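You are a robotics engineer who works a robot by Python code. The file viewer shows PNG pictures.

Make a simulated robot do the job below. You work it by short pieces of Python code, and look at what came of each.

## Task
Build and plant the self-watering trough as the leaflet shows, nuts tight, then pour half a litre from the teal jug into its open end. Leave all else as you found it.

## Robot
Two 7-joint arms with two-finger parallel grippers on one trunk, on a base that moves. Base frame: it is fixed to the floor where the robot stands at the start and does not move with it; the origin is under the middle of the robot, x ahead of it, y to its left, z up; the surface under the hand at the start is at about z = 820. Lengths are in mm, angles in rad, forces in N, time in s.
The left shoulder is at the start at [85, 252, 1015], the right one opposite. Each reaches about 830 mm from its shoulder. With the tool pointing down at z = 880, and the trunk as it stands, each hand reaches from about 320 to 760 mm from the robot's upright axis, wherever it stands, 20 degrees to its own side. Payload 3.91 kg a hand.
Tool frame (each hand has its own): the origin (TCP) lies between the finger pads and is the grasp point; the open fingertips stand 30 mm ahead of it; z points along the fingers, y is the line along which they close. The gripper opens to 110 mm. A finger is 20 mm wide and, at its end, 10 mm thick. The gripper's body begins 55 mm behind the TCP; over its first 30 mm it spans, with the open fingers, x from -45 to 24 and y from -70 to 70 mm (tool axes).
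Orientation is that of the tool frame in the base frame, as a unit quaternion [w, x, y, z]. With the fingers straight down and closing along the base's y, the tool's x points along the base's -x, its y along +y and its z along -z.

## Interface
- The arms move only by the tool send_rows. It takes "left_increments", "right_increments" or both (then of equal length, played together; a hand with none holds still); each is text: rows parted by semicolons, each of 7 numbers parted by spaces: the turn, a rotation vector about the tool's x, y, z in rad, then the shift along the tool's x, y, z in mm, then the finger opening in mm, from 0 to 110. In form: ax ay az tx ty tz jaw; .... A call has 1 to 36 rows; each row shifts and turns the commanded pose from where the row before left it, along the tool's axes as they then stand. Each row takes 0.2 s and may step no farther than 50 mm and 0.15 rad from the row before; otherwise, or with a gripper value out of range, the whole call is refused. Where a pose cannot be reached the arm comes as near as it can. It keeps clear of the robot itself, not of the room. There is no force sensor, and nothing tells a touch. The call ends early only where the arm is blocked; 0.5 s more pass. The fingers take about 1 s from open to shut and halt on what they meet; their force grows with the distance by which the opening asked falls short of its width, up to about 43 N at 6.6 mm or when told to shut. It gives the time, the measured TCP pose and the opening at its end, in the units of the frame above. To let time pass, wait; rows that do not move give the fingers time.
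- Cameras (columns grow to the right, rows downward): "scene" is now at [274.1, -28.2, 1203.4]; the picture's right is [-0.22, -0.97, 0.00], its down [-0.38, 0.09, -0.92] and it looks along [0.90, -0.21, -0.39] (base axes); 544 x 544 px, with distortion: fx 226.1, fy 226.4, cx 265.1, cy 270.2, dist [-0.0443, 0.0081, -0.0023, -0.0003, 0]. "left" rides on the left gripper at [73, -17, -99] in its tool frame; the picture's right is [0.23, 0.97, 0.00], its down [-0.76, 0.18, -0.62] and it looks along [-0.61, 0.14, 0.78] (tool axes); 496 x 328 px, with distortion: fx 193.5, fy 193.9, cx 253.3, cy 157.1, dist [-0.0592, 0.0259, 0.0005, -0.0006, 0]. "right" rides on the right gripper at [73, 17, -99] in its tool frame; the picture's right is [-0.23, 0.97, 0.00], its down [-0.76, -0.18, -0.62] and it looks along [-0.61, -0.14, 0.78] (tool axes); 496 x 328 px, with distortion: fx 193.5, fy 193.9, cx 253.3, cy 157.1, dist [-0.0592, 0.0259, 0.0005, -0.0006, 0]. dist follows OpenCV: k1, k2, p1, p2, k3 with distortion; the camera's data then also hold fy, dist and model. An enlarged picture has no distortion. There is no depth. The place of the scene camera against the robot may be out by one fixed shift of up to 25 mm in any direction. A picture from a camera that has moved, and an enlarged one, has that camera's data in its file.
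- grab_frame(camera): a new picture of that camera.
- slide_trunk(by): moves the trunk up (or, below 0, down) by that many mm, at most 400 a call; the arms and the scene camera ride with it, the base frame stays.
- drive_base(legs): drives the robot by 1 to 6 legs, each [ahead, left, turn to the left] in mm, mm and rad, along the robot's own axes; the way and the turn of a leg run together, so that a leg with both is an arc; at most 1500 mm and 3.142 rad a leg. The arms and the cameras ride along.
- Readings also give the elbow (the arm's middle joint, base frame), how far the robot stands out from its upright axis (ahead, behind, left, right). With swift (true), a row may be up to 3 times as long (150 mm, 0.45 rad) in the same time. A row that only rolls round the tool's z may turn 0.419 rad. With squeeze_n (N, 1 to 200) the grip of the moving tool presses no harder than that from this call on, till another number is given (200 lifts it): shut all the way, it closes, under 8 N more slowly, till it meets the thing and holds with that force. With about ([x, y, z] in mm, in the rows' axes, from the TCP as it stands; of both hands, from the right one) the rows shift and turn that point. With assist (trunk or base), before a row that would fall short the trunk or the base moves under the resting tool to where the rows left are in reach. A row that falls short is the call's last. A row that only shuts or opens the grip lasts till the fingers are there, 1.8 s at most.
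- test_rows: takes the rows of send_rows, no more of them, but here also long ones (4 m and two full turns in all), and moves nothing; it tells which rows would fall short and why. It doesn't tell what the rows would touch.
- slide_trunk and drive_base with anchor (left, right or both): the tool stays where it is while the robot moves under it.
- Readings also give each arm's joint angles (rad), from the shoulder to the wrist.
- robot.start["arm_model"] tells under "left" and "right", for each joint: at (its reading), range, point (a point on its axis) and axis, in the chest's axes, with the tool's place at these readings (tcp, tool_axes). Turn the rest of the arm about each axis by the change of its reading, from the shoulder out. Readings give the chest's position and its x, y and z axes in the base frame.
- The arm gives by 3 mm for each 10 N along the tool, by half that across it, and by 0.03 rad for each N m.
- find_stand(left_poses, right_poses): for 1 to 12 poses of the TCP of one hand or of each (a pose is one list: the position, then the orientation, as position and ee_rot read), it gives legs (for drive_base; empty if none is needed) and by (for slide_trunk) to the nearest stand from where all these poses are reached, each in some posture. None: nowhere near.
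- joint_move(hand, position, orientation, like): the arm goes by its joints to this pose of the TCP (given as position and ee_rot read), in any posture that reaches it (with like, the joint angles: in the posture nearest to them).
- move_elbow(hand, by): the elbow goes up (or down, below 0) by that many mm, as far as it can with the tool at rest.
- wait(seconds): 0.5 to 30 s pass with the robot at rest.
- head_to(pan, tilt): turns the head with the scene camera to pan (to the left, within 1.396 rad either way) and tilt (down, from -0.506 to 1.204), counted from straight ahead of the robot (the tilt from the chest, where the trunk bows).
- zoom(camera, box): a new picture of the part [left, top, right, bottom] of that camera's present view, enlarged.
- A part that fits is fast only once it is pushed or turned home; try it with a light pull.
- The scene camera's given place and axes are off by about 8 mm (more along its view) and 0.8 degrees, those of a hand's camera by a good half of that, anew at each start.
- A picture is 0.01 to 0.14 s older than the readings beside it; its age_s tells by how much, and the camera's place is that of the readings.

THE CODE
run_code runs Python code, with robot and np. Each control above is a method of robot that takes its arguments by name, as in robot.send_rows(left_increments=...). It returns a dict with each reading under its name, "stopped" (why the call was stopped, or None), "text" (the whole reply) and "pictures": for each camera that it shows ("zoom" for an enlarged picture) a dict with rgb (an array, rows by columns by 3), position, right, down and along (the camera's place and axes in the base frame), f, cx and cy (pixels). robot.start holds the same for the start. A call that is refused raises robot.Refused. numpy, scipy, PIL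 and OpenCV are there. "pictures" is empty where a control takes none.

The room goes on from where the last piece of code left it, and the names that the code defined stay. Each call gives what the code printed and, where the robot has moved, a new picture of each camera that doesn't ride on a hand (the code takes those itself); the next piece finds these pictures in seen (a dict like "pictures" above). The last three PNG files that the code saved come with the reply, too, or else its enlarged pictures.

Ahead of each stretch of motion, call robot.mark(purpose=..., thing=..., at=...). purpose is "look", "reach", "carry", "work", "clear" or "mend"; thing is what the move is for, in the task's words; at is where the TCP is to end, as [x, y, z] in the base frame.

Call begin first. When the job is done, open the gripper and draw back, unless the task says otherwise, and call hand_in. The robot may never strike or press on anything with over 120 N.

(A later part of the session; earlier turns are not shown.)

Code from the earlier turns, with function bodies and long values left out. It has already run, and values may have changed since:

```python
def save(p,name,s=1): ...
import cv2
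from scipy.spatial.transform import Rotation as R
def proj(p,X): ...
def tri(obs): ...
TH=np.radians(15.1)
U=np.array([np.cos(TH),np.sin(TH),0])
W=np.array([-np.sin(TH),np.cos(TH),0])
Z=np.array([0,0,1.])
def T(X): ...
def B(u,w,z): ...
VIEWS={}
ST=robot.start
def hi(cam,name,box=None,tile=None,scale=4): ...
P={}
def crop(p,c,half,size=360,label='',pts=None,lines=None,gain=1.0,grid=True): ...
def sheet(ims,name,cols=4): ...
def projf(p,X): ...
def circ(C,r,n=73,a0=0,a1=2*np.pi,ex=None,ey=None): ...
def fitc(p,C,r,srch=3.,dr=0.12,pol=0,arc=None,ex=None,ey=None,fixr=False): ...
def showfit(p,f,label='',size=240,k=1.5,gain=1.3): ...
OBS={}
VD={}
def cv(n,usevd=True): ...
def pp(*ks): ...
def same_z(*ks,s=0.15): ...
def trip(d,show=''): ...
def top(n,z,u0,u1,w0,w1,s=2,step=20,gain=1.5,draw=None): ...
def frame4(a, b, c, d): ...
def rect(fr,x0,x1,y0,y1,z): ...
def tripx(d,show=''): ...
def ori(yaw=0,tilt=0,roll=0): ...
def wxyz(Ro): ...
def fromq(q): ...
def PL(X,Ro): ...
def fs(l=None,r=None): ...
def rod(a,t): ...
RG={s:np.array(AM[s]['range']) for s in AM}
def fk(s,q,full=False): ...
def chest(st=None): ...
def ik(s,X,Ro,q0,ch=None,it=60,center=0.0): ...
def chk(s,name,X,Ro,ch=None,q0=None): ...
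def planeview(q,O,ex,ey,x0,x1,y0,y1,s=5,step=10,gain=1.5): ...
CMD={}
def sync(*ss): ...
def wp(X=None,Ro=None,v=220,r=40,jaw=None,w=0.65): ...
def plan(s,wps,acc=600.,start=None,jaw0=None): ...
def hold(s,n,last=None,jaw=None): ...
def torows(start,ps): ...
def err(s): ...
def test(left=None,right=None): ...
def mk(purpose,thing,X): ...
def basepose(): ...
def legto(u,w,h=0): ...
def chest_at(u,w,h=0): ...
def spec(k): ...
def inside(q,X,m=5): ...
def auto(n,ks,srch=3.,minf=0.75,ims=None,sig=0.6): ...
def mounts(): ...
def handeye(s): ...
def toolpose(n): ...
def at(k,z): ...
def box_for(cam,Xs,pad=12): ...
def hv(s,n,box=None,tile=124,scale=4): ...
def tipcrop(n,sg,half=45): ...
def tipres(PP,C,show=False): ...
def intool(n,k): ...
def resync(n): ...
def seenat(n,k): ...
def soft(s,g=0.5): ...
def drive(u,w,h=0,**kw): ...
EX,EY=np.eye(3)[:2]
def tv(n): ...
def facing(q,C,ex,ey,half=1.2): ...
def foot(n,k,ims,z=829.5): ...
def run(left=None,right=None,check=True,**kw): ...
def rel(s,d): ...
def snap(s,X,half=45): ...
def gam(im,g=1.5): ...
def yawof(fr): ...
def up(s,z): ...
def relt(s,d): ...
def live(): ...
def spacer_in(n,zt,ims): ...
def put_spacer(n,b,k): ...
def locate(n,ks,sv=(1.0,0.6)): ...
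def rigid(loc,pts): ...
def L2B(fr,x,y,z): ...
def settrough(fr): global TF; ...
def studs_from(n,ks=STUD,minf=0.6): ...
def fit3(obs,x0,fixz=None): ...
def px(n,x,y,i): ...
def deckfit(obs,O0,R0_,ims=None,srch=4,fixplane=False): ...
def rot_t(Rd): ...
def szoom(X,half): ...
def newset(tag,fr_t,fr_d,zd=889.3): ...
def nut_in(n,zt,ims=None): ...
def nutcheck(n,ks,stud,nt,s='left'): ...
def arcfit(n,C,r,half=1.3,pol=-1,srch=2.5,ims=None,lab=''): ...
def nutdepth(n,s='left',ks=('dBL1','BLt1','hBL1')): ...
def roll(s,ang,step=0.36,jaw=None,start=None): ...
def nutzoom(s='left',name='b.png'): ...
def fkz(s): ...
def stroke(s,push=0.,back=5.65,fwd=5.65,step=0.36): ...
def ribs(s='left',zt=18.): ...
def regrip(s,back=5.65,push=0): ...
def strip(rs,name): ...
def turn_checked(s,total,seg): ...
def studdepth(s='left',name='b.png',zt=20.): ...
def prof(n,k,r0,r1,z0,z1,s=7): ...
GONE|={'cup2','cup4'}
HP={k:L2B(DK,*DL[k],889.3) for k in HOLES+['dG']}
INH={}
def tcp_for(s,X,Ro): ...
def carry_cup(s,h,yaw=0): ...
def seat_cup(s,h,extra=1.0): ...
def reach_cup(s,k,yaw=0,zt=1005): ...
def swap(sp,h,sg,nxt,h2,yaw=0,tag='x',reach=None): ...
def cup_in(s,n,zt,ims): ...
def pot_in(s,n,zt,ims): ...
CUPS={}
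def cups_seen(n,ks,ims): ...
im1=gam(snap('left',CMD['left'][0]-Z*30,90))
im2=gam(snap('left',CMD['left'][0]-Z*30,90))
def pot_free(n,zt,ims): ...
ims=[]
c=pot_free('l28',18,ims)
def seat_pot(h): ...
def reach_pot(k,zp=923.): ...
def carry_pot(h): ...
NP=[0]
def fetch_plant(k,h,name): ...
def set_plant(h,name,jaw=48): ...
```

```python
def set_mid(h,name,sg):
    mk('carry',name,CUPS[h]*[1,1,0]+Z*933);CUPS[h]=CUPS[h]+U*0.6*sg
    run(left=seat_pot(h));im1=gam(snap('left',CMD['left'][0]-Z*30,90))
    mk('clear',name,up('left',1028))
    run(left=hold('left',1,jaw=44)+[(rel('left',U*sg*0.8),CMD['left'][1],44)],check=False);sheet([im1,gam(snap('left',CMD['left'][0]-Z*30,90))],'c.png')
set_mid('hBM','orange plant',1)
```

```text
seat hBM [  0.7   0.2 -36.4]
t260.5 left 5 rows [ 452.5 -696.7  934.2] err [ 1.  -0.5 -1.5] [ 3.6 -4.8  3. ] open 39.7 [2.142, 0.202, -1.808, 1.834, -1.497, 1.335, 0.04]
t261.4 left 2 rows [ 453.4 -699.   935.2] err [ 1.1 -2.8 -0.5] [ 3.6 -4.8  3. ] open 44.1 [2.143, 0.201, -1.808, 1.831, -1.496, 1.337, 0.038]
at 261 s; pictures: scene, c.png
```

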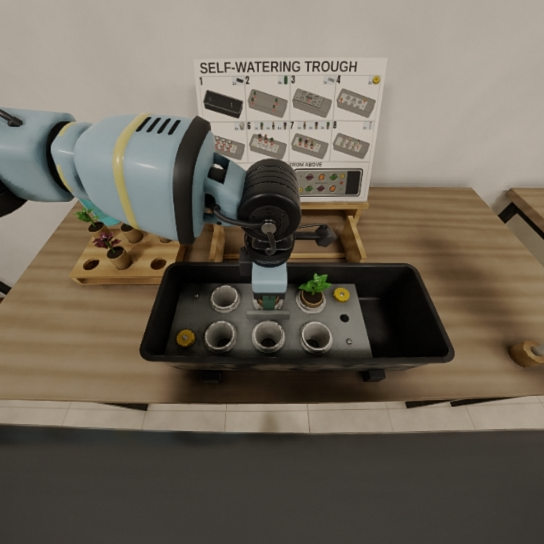

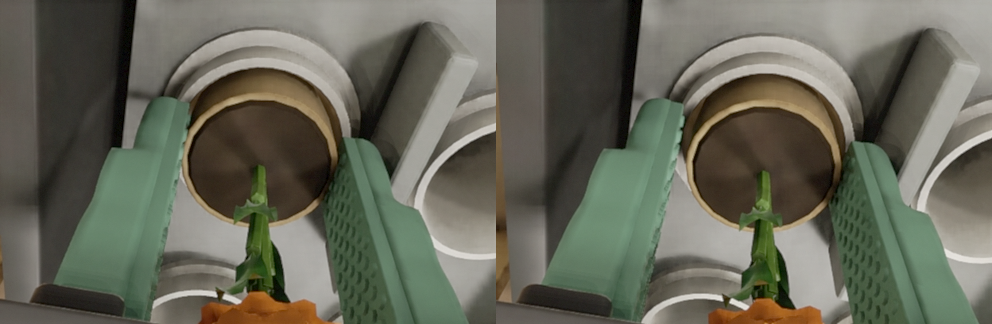

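```python
def reach_pot(k,zp=923.):
    return plan('left',[wp(rel('left',Z*22),None,r=3,v=90),wp(up('left',1028),None,r=14,v=200,jaw=54),wp(at(k,1028),ori(90),r=14),wp(at(k,zp+22),None,r=5,v=180),wp(at(k,zp),None,v=60)])
fetch_plant('potFM','hBL','purple plant')
```

```text
t265.2 left 17 rows [ 564.3 -347.   922.4] err [-1.  -0.2 -0.6] [ 3.6 -4.8  3. ] open 54.0 [2.101, 0.976, -1.843, 1.679, -1.539, 1.374, -0.874]
left pot in tool [ 0.8 -1.2 20.4] 0.85
t266.5 left 1 rows [ 564.3 -347.1  922.5] err [-1.  -0.3 -0.5] [ 3.3 -7.6  3. ] open 40.0 [2.101, 0.976, -1.843, 1.679, -1.539, 1.374, -0.874]
left pot in tool [ 0.7 -0.5 20.5] 0.83
t270.2 left 16 rows [ 452.5 -609.8  972.8] err [0.3 1.7 1.3] [-2.8  0.4  4.6] open 40.0 [2.243, 0.469, -1.826, 2.019, -1.435, 1.347, -0.059]
at 270 s; pictures: scene, a.png, b.png
```

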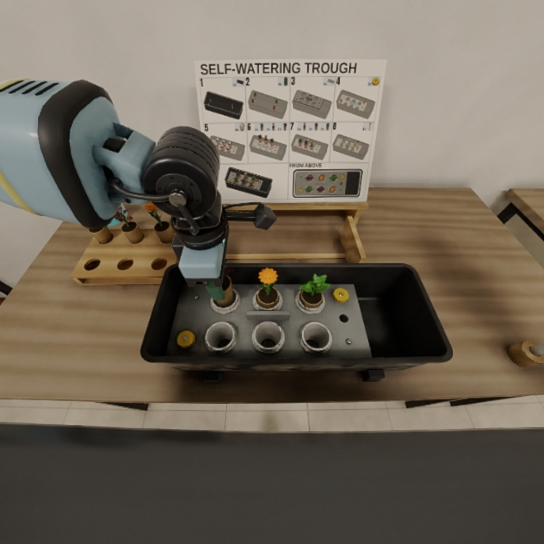

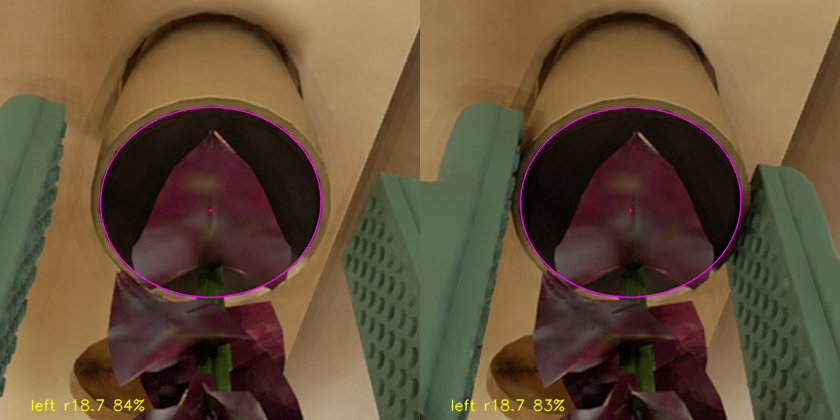

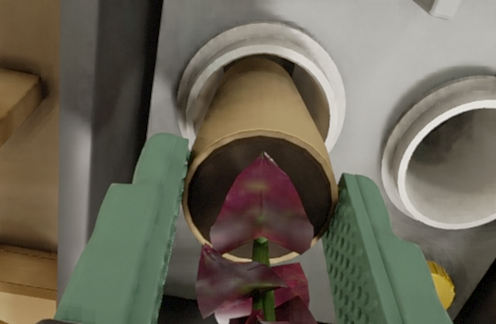

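```python
set_plant('hBL','purple plant')
fetch_plant('potBR','hFR','orange plant')
```

```text
seat hBL [ -0.3  -1.7 -39.7]
t271.5 left 5 rows [ 450.8 -613.   933.1] err [-1.1  0.2  1.3] [-1.2  1.6  4.6] open 40.0 [2.173, 0.45, -1.871, 2.014, -1.522, 1.302, -0.033]
t272.1 left 1 rows [ 450.8 -613.   933.1] err [-1.1  0.2  1.3] [-1.2  1.6  4.6] open 48.4 [2.173, 0.45, -1.871, 2.014, -1.522, 1.302, -0.033]
t275.5 left 15 rows [ 653.9 -430.4  922.1] err [ 1.5  0.1 -0.9] [ 0.4  2.8 -8.2] open 54.2 [2.075, 0.592, -1.852, 1.253, -1.435, 1.365, -0.939]
left pot in tool [ 0.3  0.6 20.1] 0.89
t277.1 left 1 rows [ 653.8 -430.3  922.2] err [ 1.4  0.2 -0.8] [ 0.4  2.8 -8.2] open 39.9 [2.075, 0.593, -1.852, 1.255, -1.435, 1.365, -0.937]
left pot in tool [ 0.4 -0.5 20.2] 0.75
t281.7 left 20 rows [ 377.2 -783.5  972.3] err [ 2.4 -1.   1.1] [1.6 1.2 0.2] open 39.9 [2.318, -0.075, -1.81, 1.813, -1.314, 1.25, 0.239]
at 282 s; pictures: scene, c.png, a.png, b.png
```

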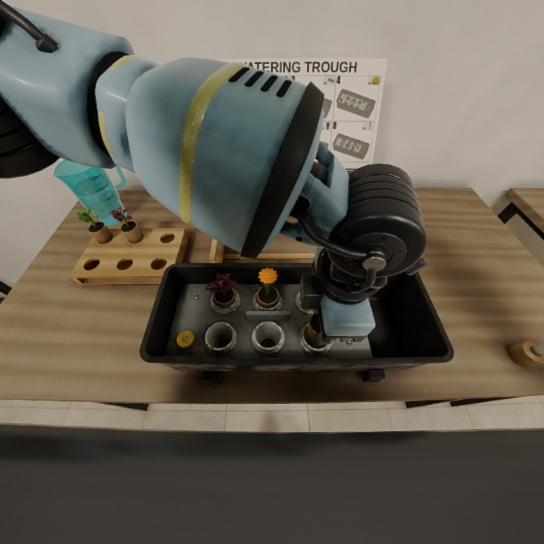

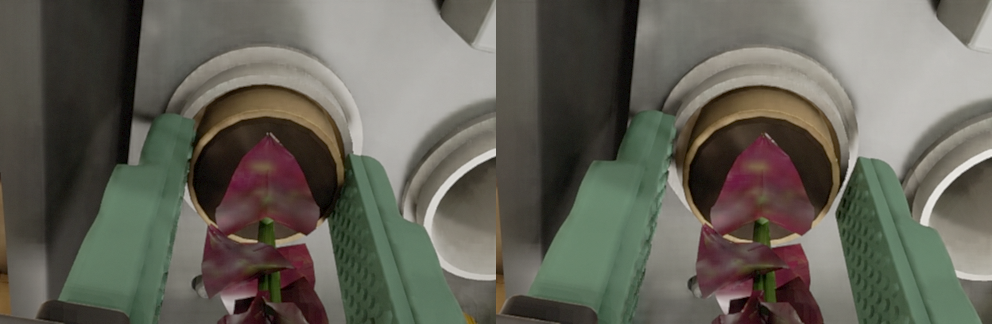

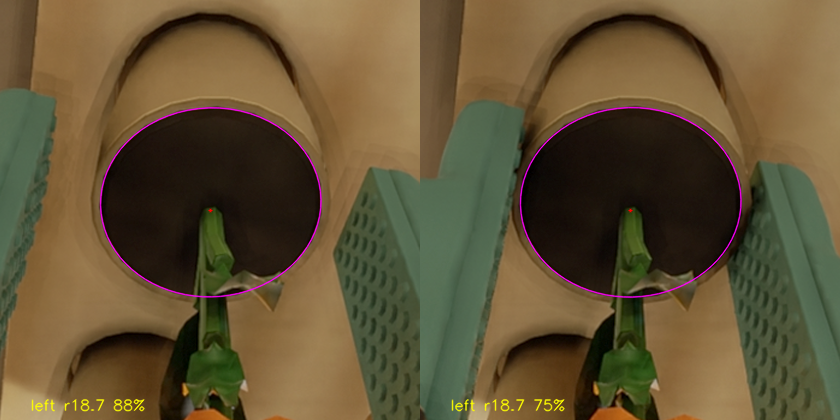

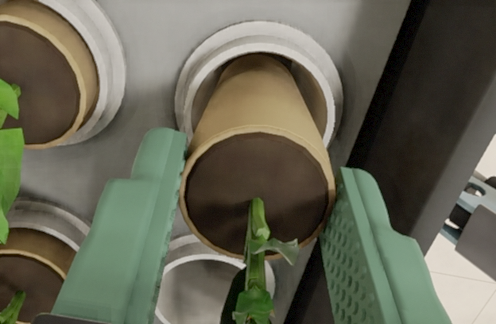

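```python
set_plant('hFR','orange plant')
fetch_plant('potBM','hFM','purple plant')
```

```text
seat hFR [ -2.4   1.  -39.5]
t283.0 left 5 rows [ 373.9 -782.1  932.5] err [ 1.5 -0.5  0.8] [1.6 1.2 0.2] open 39.9 [2.257, -0.096, -1.878, 1.817, -1.389, 1.194, 0.271]
t283.6 left 1 rows [ 373.7 -782.2  932.4] err [ 1.4 -0.6  0.7] [1.6 1.2 0.2] open 48.1 [2.257, -0.096, -1.878, 1.817, -1.389, 1.194, 0.271]
t288.0 left 20 rows [ 650.1 -345.6  922.8] err [-1.1  0.  -0.2] [-1.6 -1.2  0.2] open 53.5 [2.1, 0.731, -1.89, 1.232, -1.415, 1.353, -1.098]
left pot in tool [-0.3 -0.9 20.8] 0.6
t289.2 left 1 rows [ 650.  -345.5  922.7] err [-1.2  0.1 -0.3] [-1.6 -1.2  0.2] open 39.9 [2.1, 0.731, -1.89, 1.232, -1.415, 1.353, -1.098]
left pot in tool [-0.2 -0.6 20.7] 0.53
t293.7 left 20 rows [ 377.6 -698.1  970.6] err [ 0.9  0.1 -1.1] [-1.6 -1.2  0.3] open 40.2 [2.354, 0.162, -1.873, 2.063, -1.363, 1.203, 0.241]
at 294 s; pictures: scene, c.png, a.png, b.png
```

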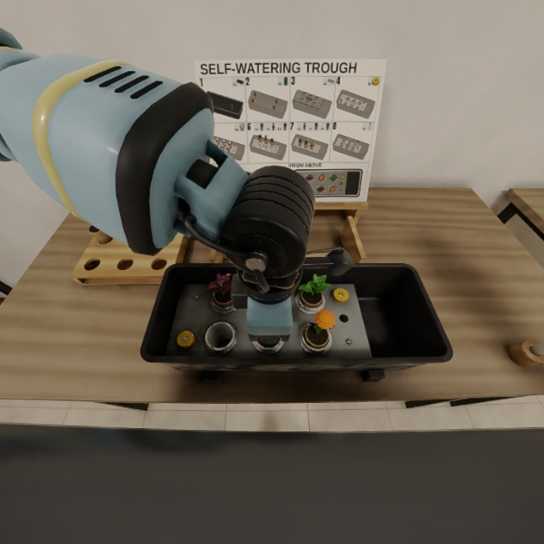

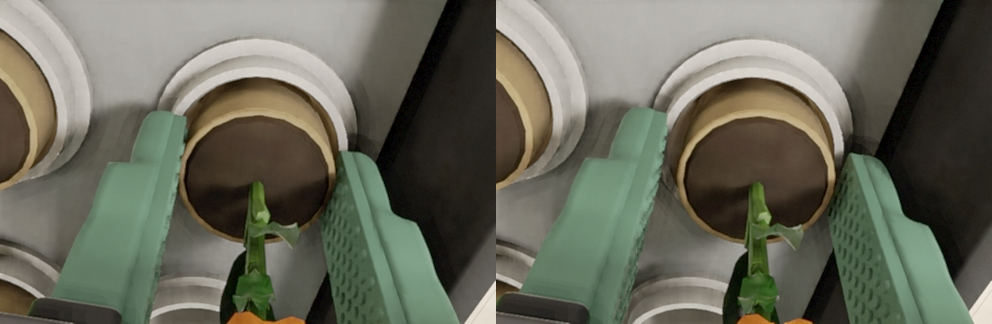

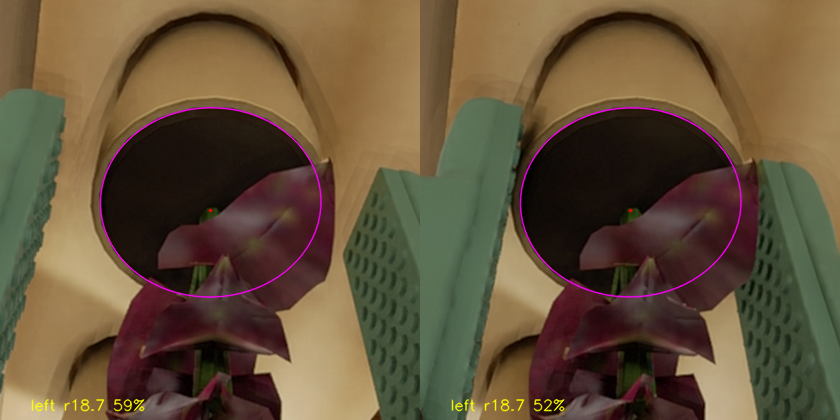

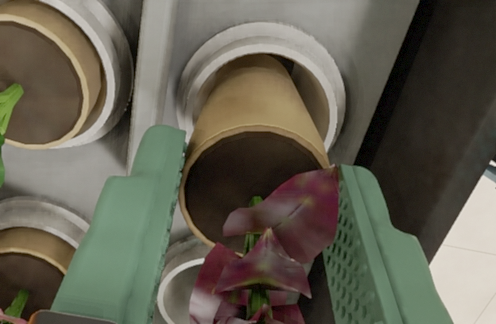

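```python
CUPS['hFM']=CUPS['hFM']-U*0.7
set_mid('hFM','purple plant',-1)
fetch_plant('potBL','hFL','green plant')
```

```text
seat hFM [ -2.2  -0.1 -37.3]
t295.2 left 5 rows [ 374.7 -699.3  934.7] err [ 0.1 -1.1  0.3] [ 0.8 -4.4  1.8] open 40.2 [2.297, 0.136, -1.932, 2.065, -1.454, 1.157, 0.281]
t295.7 left 2 rows [ 374.6 -699.4  934.7] err [ 0.9 -1.2  0.3] [ 1.2 -1.6  1.8] open 44.3 [2.297, 0.136, -1.932, 2.065, -1.454, 1.157, 0.281]
t300.1 left 20 rows [ 651.  -259.3  923.6] err [0.8 1.2 0.6] [ 1.2 -1.6  0.2] open 53.9 [2.117, 0.806, -1.96, 1.091, -1.354, 1.339, -1.325]
left pot in tool [ 0.8  0.5 21.6] 0.6
t301.5 left 1 rows [ 650.9 -259.5  923.6] err [0.7 1.1 0.6] [ 0.8 -4.4  0.2] open 39.7 [2.117, 0.806, -1.96, 1.093, -1.354, 1.337, -1.325]
left pot in tool [ 0.4 -0.7 21.6] 0.57
t305.7 left 19 rows [ 376.1 -611.1  970.8] err [ 0.8  0.8 -1.8] [ 1.2 -1.6  0.3] open 39.3 [2.391, 0.426, -1.951, 2.272, -1.419, 1.187, 0.178]
at 306 s; pictures: scene, c.png, a.png, b.png
```

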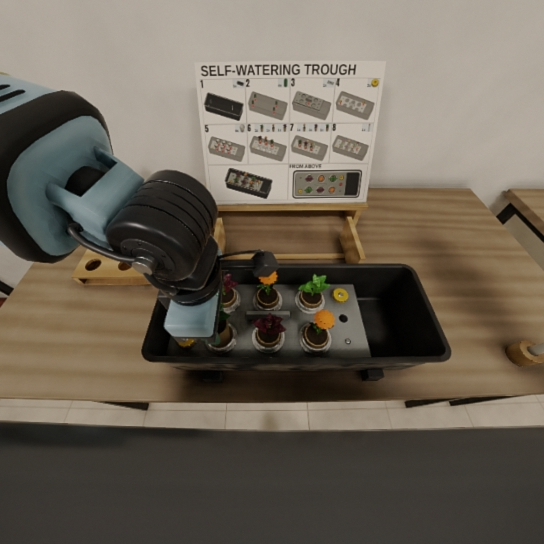

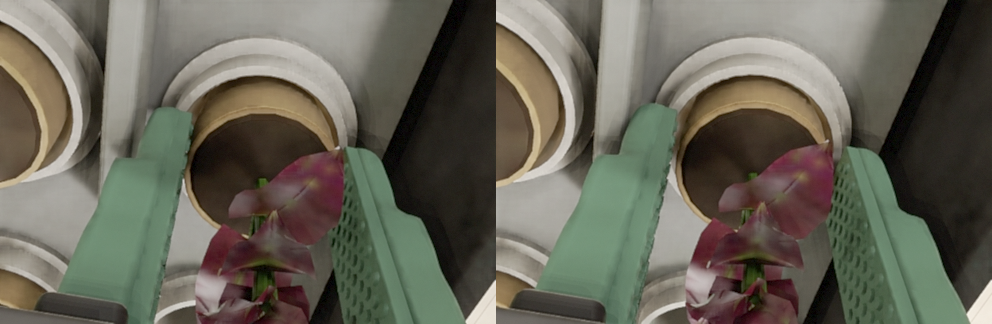

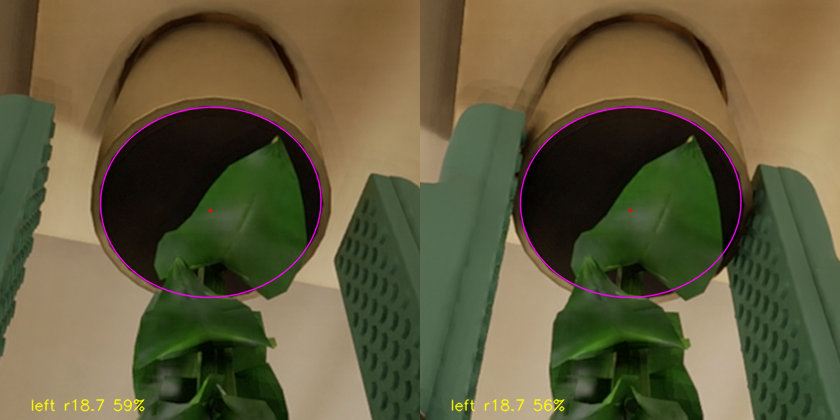

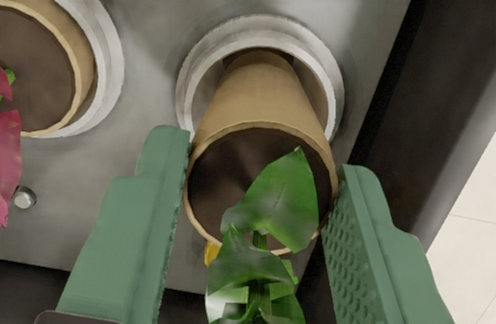

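```python
set_plant('hFL','green plant')
hv('right','r30',[150,20,350,200]);q=cv('r30');save(VIEWS['r30'],'a.png',1)
ims=[]
for n in('r30','r1','s1','r0'):
    q=cv(n);f=fitc(q,P['gauge'],10,srch=4,dr=.15,pol=0);ims.append(showfit(q,f,n,300));print(n,T(f['C']),f['r'])
for n in('r30','r1','s1','r0'):
    q=cv(n);Ls=[(projf(q,circ(at('gauge',z),r)),(255,0,255)) for z,r in((969,10),(961,10),(920,8),(846,8),(846,25),(820,25))]
    c=at('gauge',900);ims.append(crop(q,projf(q,c),110*q['f']/((c-q['position'])@q['along']),300,n,lines=Ls,grid=False))
sheet(ims,'b.png')
```

```text
seat hFL [ -0.9  -0.9 -36.6]
t306.9 left 5 rows [ 374.9 -613.5  935.9] err [ 0.6 -0.7 -0.1] [ 1.2 -1.6  0.3] open 39.3 [2.351, 0.407, -1.986, 2.278, -1.504, 1.164, 0.223]
t307.5 left 1 rows [ 374.9 -613.5  936. ] err [ 0.6 -0.7  0. ] [ 1.2 -1.6  0.3] open 48.4 [2.351, 0.407, -1.986, 2.278, -1.504, 1.164, 0.223]
r30 [  355.4 -1219.5   970.7] 9.397481281394773
r1 [  355.5 -1219.2   970.7] 9.475662410962732
s1 [  355.3 -1223.4   970.7] 10.805997516663664
r0 [  356.2 -1224.4   970.7] 9.570516810932094
at 308 s; pictures: scene, c.png, a.png, b.png
```

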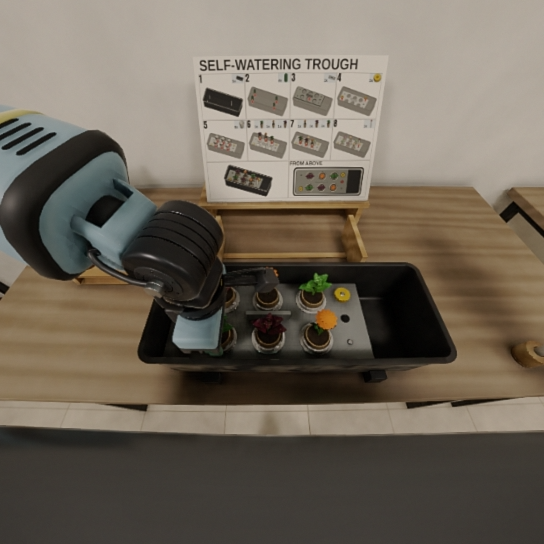

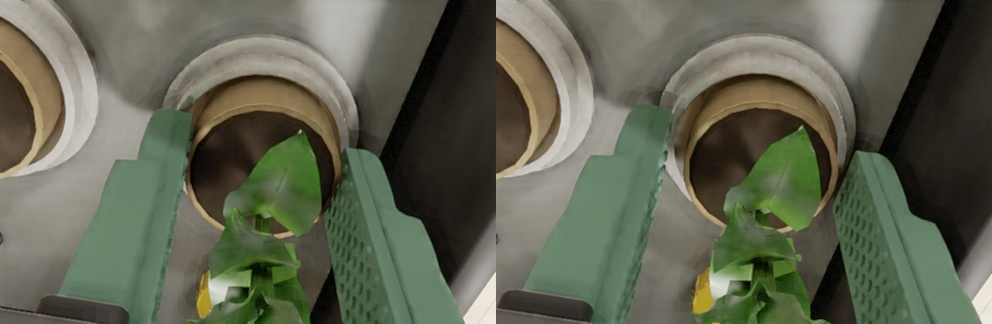

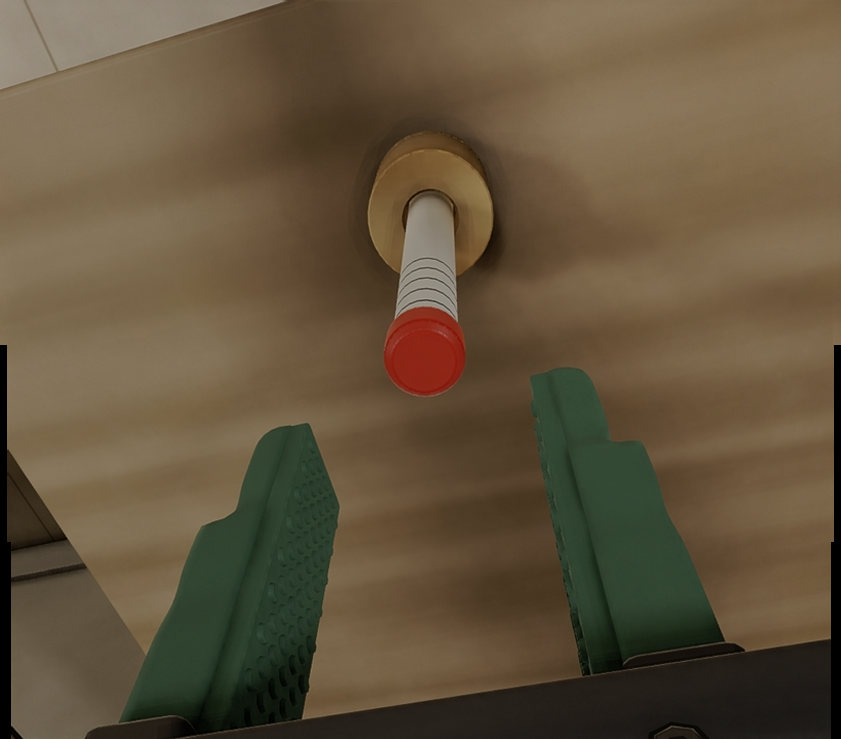

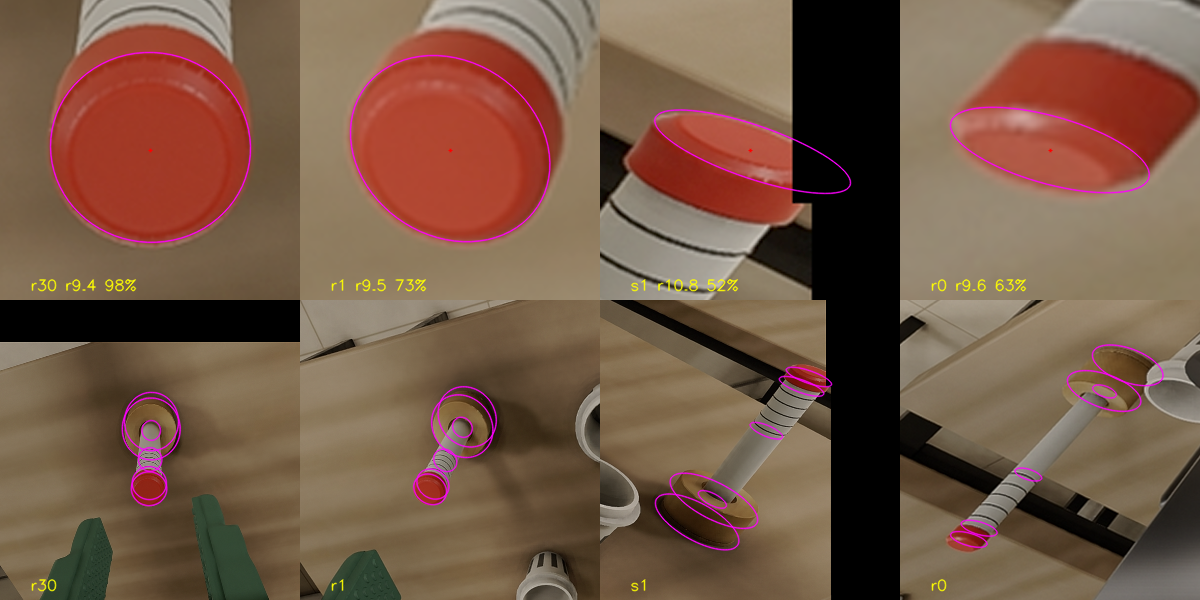

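```python
def hor(head,pitch=0,roll=0):
    """tool horizontal, camera on top; head: deg left of table normal; pitch down +; roll + = top goes to the left"""
    M=R.from_matrix(np.array([[0,0,1],[0,-1,0],[1,0,0.]]))
    return R.from_rotvec([0,0,TH+np.radians(head)])*R.from_rotvec([0,np.radians(pitch),0])*M*R.from_rotvec([0,0,-np.radians(roll)])
print(T(hor(0).as_matrix().T),T(hor(0,0,30).as_matrix().T))
np.set_printoptions(precision=2)
def sols(s,X,Ro,ch,n=14,seed=0):
    rg=np.random.default_rng(seed);out=[]
    for i in range(n):
        q0=np.array([rg.uniform(0.5,2.5),rg.uniform(0,1.3),rg.uniform(-2,0),rg.uniform(0.8,2),rg.uniform(-2.5,2.5),rg.uniform(-1.5,1.5),rg.uniform(-2.5,2.5)])
        q,e,el=ik(s,X,Ro,q0,ch,it=70,center=0.05)
        if e<2 and not any(np.abs(q-o[0]).max()<0.3 for o in out): out.append((q,el))
    for q,el in out: print('   ',q,'m %.2f'%np.minimum(q-RG[s][:,0],RG[s][:,1]-q).min(),np.round(T(el)))
J0=B(785,-198,945)
for st_ in((130,-690),(130,-560)):
    print('grasp',st_);sols('left',J0,hor(58),chest_at(*st_))
for st_,hd in(((43,-690),-50),((0,-900),-25),((-60,-1100),0)):
    for rl in(0,85):
        print('pour',st_,hd,rl);sols('left',B(413,-940,1030)-B(np.cos(np.radians(hd+90)),np.sin(np.radians(hd+90)),0)*65,hor(hd,0,rl),chest_at(*st_),8)
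np.set_printoptions(precision=1);print(ST['left_joint angles'])
```

```text
[[-0.  0.  1.]
 [-0. -1.  0.]
 [ 1. -0. -0.]] [[-0.   0.5  0.9]
 [-0.  -0.9  0.5]
 [ 1.  -0.   0. ]]
grasp (130, -690)
    [ 0.98  0.22 -0.06  1.32  1.97  1.04  1.25] m 0.62 [ 381. -364.  889.]
    [ 1.03  0.42 -0.36  1.32 -0.95 -1.23 -1.78] m 0.77 [ 382. -309.  911.]
    [ 2.09  0.59 -2.45  1.32 -2.79  1.56  2.35] m 0.07 [ 476. -265. 1152.]
grasp (130, -560)
    [ 1.01  0.11 -0.32  1.33  1.91  1.31  1.28] m 0.51 [ 392. -279.  889.]
    [ 1.05  0.2  -0.47  1.33 -1.1  -1.42 -1.81] m 0.59 [ 399. -251.  899.]
    [ 2.05  0.38 -2.34  1.33 -2.69  1.78  2.31] m 0.17 [ 506. -203. 1142.]
    [ 1.87  0.49 -2.01  1.33  0.15 -1.84 -1.03] m 0.16 [ 490. -173. 1097.]
    [ 1.18  0.37 -0.78  1.33 -0.84 -1.6  -1.69] m 0.41 [ 417. -205.  931.]
pour (43, -690) -50 0
    [ 1.15 -0.28 -1.49  1.81  2.62  1.06  1.06] m 0.12 [ 306. -556.  918.]
    [ 1.29 -0.27 -1.56  1.81 -0.49 -1.13 -1.95] m 0.13 [ 334. -554.  945.]
pour (43, -690) -50 85
    [ 1.26 -0.27 -1.55  1.81 -0.5  -1.12 -0.49] m 0.13 [ 330. -555.  940.]
pour (0, -900) -25 0
    [ 0.81  0.   -1.21  2.23  2.38  1.21  0.78] m 0.29 [ 187. -673.  845.]
    [ 1.03  0.07 -1.36  2.23 -0.71 -1.38 -2.17] m 0.29 [ 247. -653.  877.]
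    [ 2.54 -0.38 -2.25  2.23 -2.84  1.82  2.6 ] m 0.02 [ 327. -790. 1286.]
pour (0, -900) -25 85
    [ 0.9   0.03 -1.27  2.23 -0.75 -1.28 -0.8 ] m 0.29 [ 213. -663.  857.]
    [ 2.53 -0.38 -2.25  2.23 -2.84  1.83 -2.2 ] m 0.02 [ 328. -790. 1286.]
pour (-60, -1100) 0 0
    [ 0.7   0.21 -0.8   2.35  2.37  1.24  0.76] m 0.16 [ 102. -795.  839.]
    [ 0.88  0.36 -0.97  2.35 -0.74 -1.4  -2.21] m 0.16 [ 149. -752.  869.]
    [ 2.56 -0.05 -2.54  2.35 -2.78  1.89  2.75] m 0.03 [ 294. -881. 1303.]
pour (-60, -1100) 0 85
    [ 1.92  0.47 -1.95  2.35  2.86  1.93 -2.98] m 0.00 [ 305. -719. 1112.]
    [ 2.56 -0.05 -2.54  2.35 -2.78  1.89 -2.05] m 0.03 [ 294. -880. 1303.]
    [ 0.75  0.26 -0.85  2.35 -0.77 -1.29 -0.84] m 0.16 [ 117. -780.  847.]
[2.351, 0.407, -1.986, 2.278, -1.504, 1.164, 0.223]
at 308 s; pictures: none, as the robot has not moved
```

```python
X,Ro=toolpose('r30');print(T(X),T(Ro.apply([0,0,1000]))[:2],err('right'))
CMD['right']=(X,Ro);soft('left',0.6)
G0=B(355.4,-1219.5,973)
mk('reach','gauge (left hand clears the plant)',G0)
pl=plan('left',[wp(rel('left',Z*22),None,r=3,v=90),wp(up('left',1060),None,r=30,jaw=54),wp(B(470,-270,1110),ori(70),jaw=110)])
pr=plan('right',[wp(G0+Z*25,ori(0),r=5,v=120),wp(G0,None,v=60)])
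run(left=pl,right=pr)
hv('right','r31',[150,20,350,200]);q=tv('r31');f=fitc(q,[0,0,ST['right_position'][2]-970.7],9.4,srch=4,dr=.05,pol=0,ex=EX,ey=EY);print(f['C'],f['r'])
sheet([showfit(q,f,size=500,k=3)],'a.png')
hi('scene','s16',[40,140,160,260],tile=90,scale=6);save(VIEWS['s16'],'b.png',1.2)
hi('scene','s17',[130,240,470,380]);save(VIEWS['s17'],'c.png',1)
```

```text
[  355.2 -1217.9  1041.4] [ 3.4 -2.9] (array([-0.7,  1.4,  1.4]), array([-2.5, -3.7,  5.3]))
t310.7 left 13 rows [ 469.4 -269.7 1109.6] err [-0.6  0.3 -0.4] [-2.8  5.3 -0.8] open 110.2 [2.604, 1.278, -1.827, 1.871, -1.309, 1.82, -1.316]
t310.7 right 13 rows [  355.3 -1219.5   973.2] err [-0.1  0.   0.2] [-2.5 -3.7 -6.9] open 39.8 [2.258, 1.822, -1.74, 2.082, 1.548, -1.663, 0.269]
[-0.9  0.6  2.5] 9.100566515252378
at 311 s; pictures: scene, a.png, b.png, c.png
```

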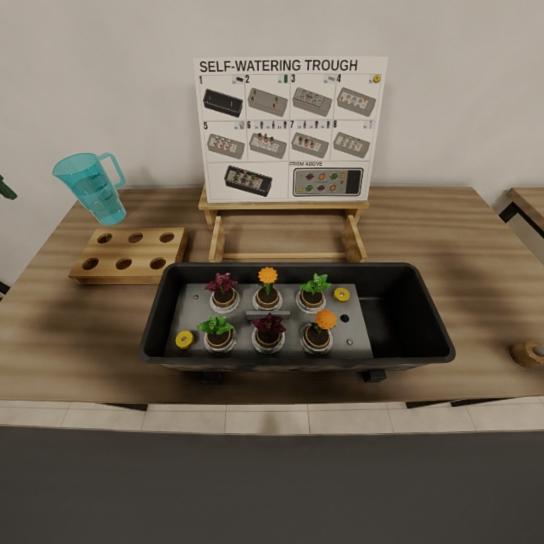

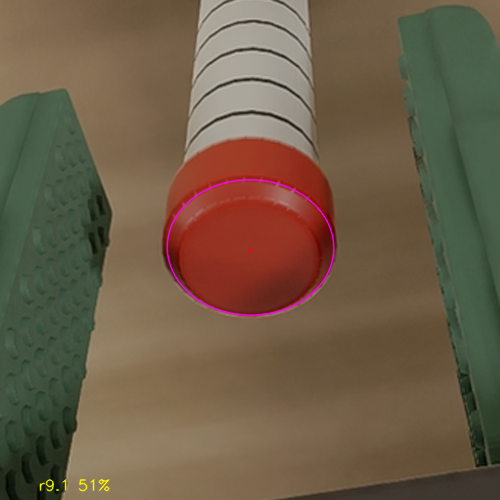

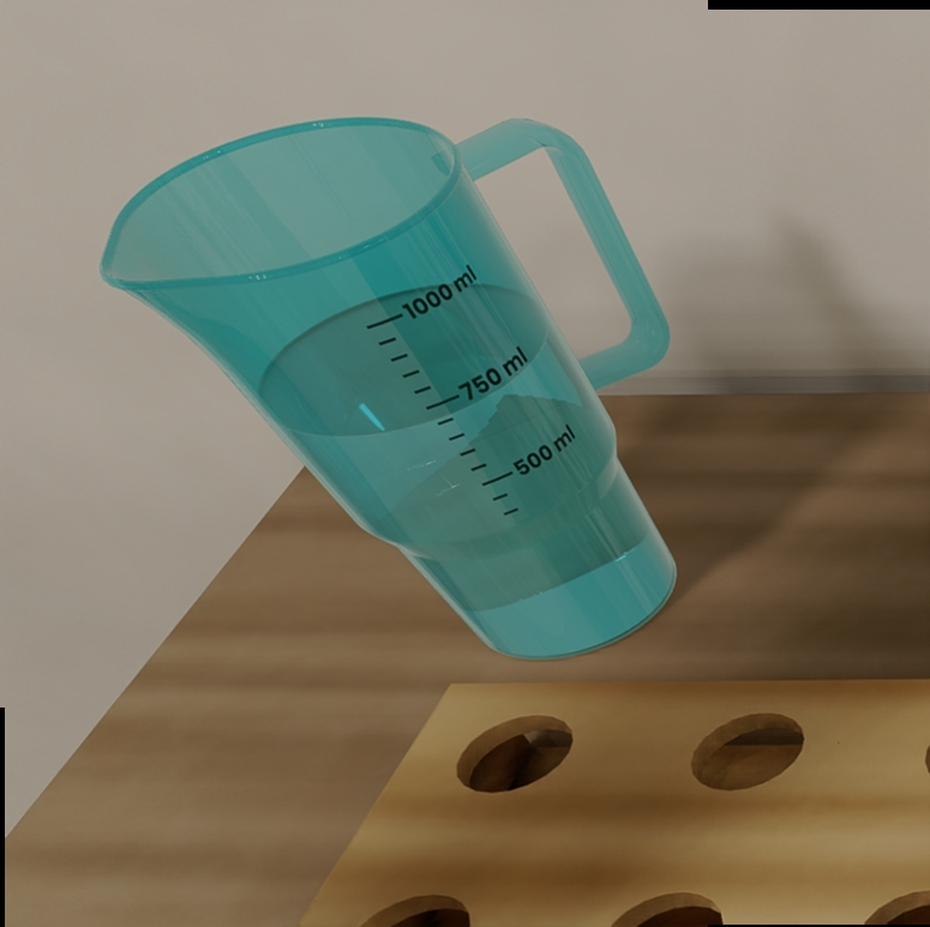

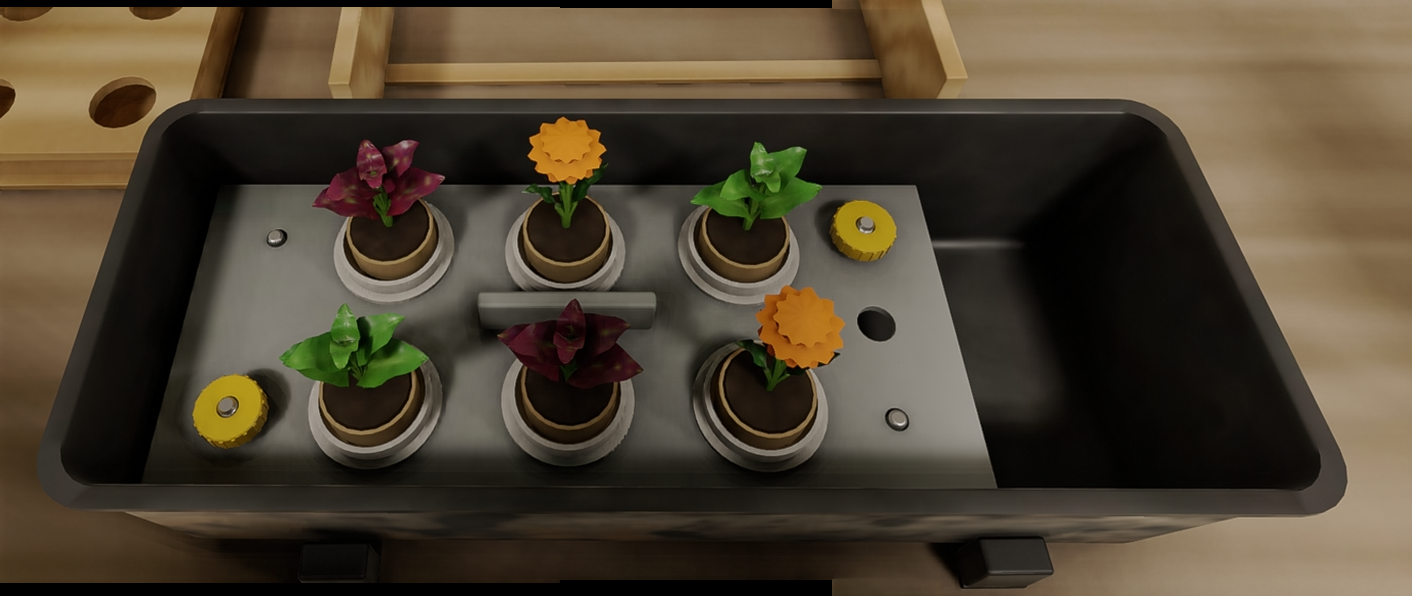

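```python
q=cv('s17');f=fitc(q,HP['dG'],8.6,srch=3,dr=.03,pol=-1);HG=f['C'];print(T(HG),T(HG-HP['dG']))
run(right=hold('right',1,jaw=0),check=False,squeeze_n=30);zg=ST['right_position'][2];soft('right',0.6)
mk('carry','gauge',HG*[1,1,0]+Z*980)
pr=plan('right',[wp(up('right',1010),None,v=80,r=5),wp(up('right',1108),None,r=25),wp(HG*[1,1,0]+Z*1108,ori(0),r=22),wp(HG*[1,1,0]+Z*1052,None,v=120)])
run(right=pr)
hv('right','r32',[130,0,370,200],tile=100,scale=5);save(VIEWS['r32'],'a.png',1)
hi('scene','s18',[300,230,420,350],tile=90,scale=6);save(VIEWS['s18'],'b.png',1.2)
```

```text
[ 413.3 -841.9  889.3] [-0.3  0.7  0. ]
t312.2 right 1 rows [  355.4 -1219.5   973.3] err [-0.   0.   0.3] [-2.5 -3.7 -6.9] open 17.8 [2.258, 1.822, -1.738, 2.08, 1.548, -1.663, 0.269]
t316.0 right 17 rows [ 414.4 -841.5 1051.9] err [ 1.1  0.3 -0.1] [-0.3 -2.   1.3] open 17.8 [2.176, 0.74, -1.44, 2.225, 1.813, -1.688, 1.504]
at 316 s; pictures: scene, a.png, b.png
```

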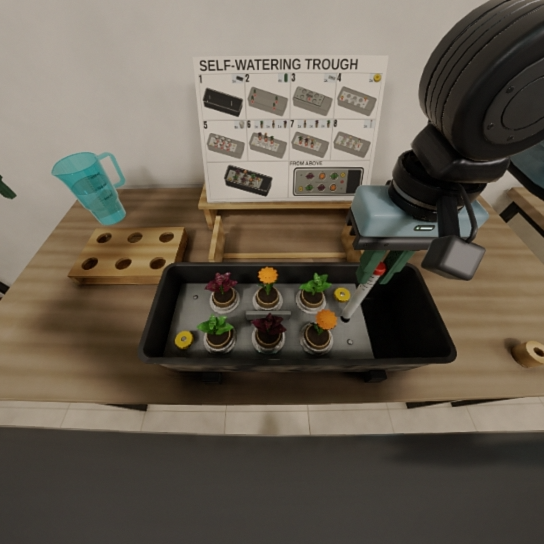

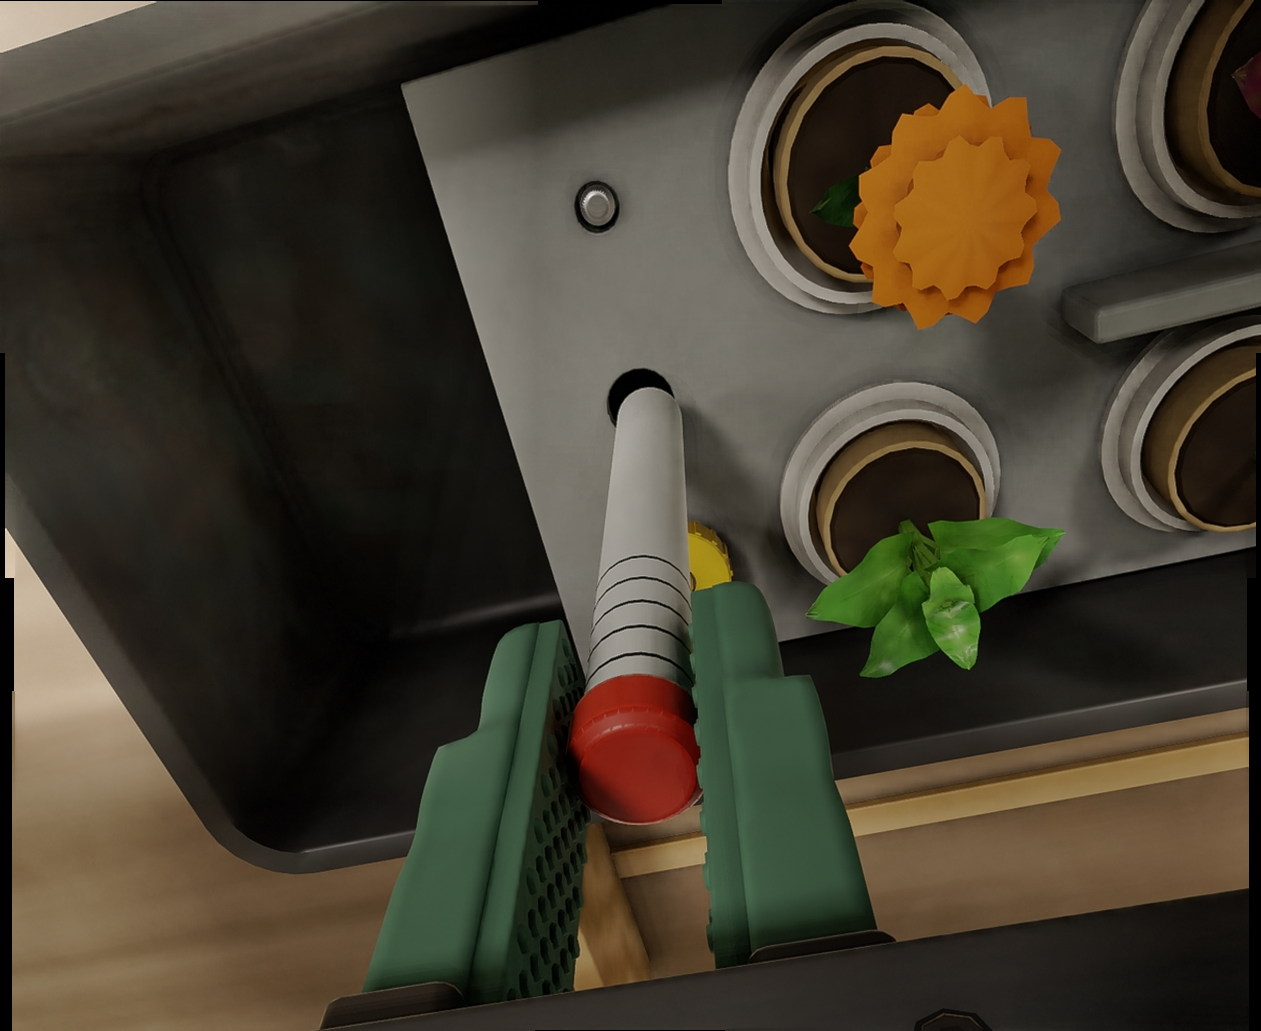

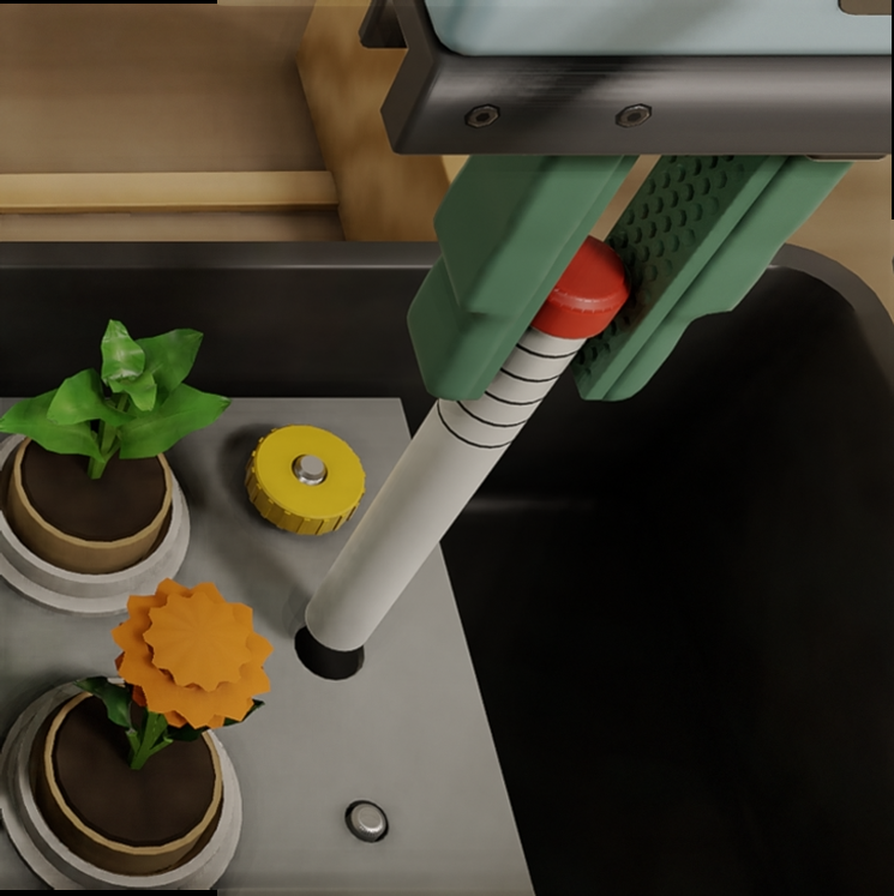

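```python
def gauge_off(nr,ns,z0,name='a.png'):
    ims=[];o=[]
    for n in(nr,ns):
        VD.pop(n,None);q=cv(n)
        f=fitc(q,HG,8.65,srch=2.5,pol=-1,arc=facing(q,HG,U,W,1.25),fixr=True);ims.append(showfit(q,f,'hole '+n,360,k=2))
        P['tmph']=HG;OBS['tmph',n]=(f['uv'],0.3);GONE.add('tmph');locate(n,['tmph'],sv=(0.7,1.0));OBS.pop(('tmph',n));q=cv(n)
        C=HG*[1,1,0]+Z*z0;g=fitc(q,C,7.9,srch=4,dr=0.03,pol=1,arc=facing(q,C,U,W,1.5));ims.append(showfit(q,g,'foot '+n,360,k=2));o.append((q,*g['uv']));print(n,T(g['C']-HG),round(g['r'],2))
    X,e=tri(o);np.set_printoptions(precision=2);print('foot - hole',T(X-HG),e);np.set_printoptions(precision=1);sheet(ims,name);return X
Xg=gauge_off('r32','s18',901)
```

```text
r32 [ 1.1  2.  11.7] 8.18
s18 [ 2.   0.9 11.7] 8.09
foot - hole [ 0.16  2.27 15.4 ] [np.float64(0.08649657555078086), np.float64(0.0864965755509171)]
at 316 s; pictures: a.png
```

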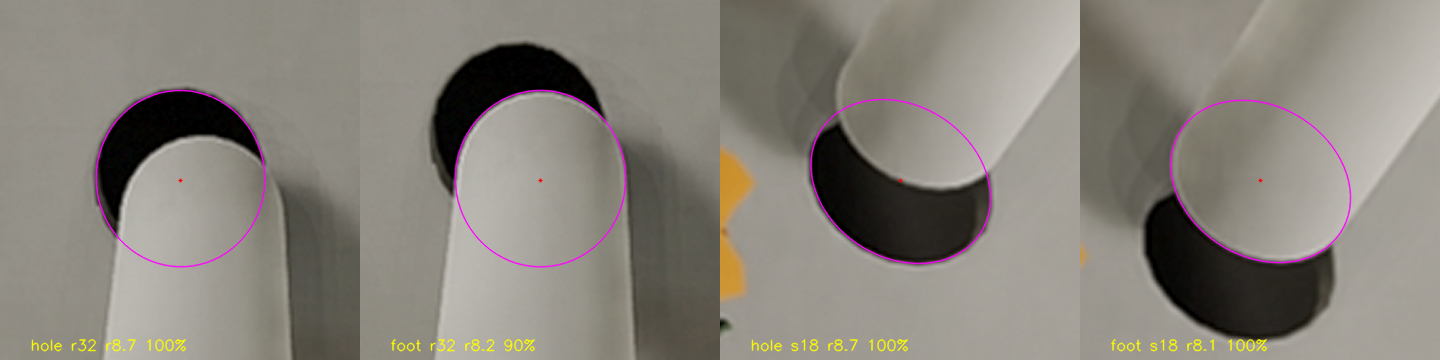

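```python
d=HG-Xg
mk('carry','gauge',HG*[1,1,0]+Z*980)
run(right=plan('right',[wp(rel('right',d+Z*5.5),v=25)]))
def gviews(t):
    g=robot.grab_frame(camera='right')['pictures']['right'];u,v=proj(g,HG)[0];hv('right','r'+t,[u-41,v-27,u+41,v+27],tile=82,scale=6)
    g=robot.grab_frame(camera='scene')['pictures']['scene'];u,v=proj(g,HG)[0];hi('scene','s'+t,[u-44,v-44,u+44,v+44],tile=88,scale=6)
gviews('33');Xg=gauge_off('r33','s33',895)
```

```text
t316.8 right 3 rows [ 414.5 -844.2 1041.5] err [ 1.4 -0.1 -0.6] [-0.3 -2.   1.3] open 17.8 [2.154, 0.752, -1.452, 2.238, 1.785, -1.677, 1.499]
r33 [ 0.1 -0.9  5.7] 8.01
s33 [ 0.  -0.6  5.7] 8.0
foot - hole [ 0.42 -0.93  4.78] [np.float64(0.016900113590266694), np.float64(0.01690011359040236)]
at 317 s; pictures: scene, a.png
```

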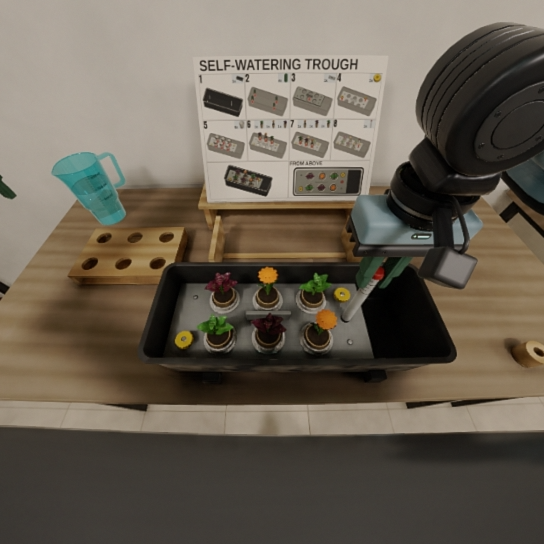

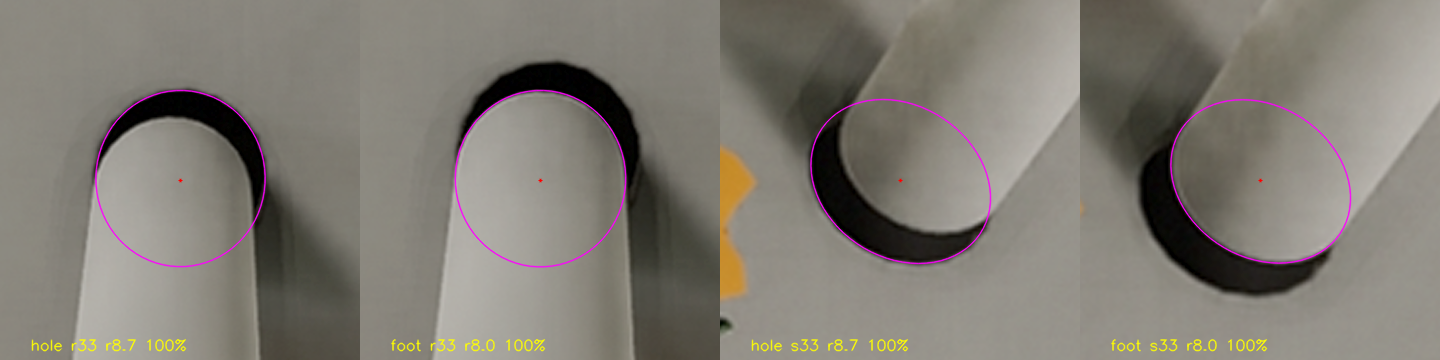

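```python
dd=B(-0.35,0.75,0)
mk('carry','gauge',HG*[1,1,0]+Z*980)
run(right=plan('right',[wp(rel('right',dd-Z*1.5),v=8,r=0.5),wp(rel('right',dd-Z*9.5),v=12)]))
sheet([cv2.resize(gam(snap('right',HG,41)),(822,544))[:,139:683],gam(szoom(HG,22))],'a.png')
```

```text
t318.1 right 5 rows [ 414.3 -844.7 1032.5] err [ 1.5 -1.3 -0.1] [-0.3 -2.   1.3] open 17.8 [2.138, 0.752, -1.461, 2.246, 1.763, -1.665, 1.504]
at 318 s; pictures: scene, a.png
```

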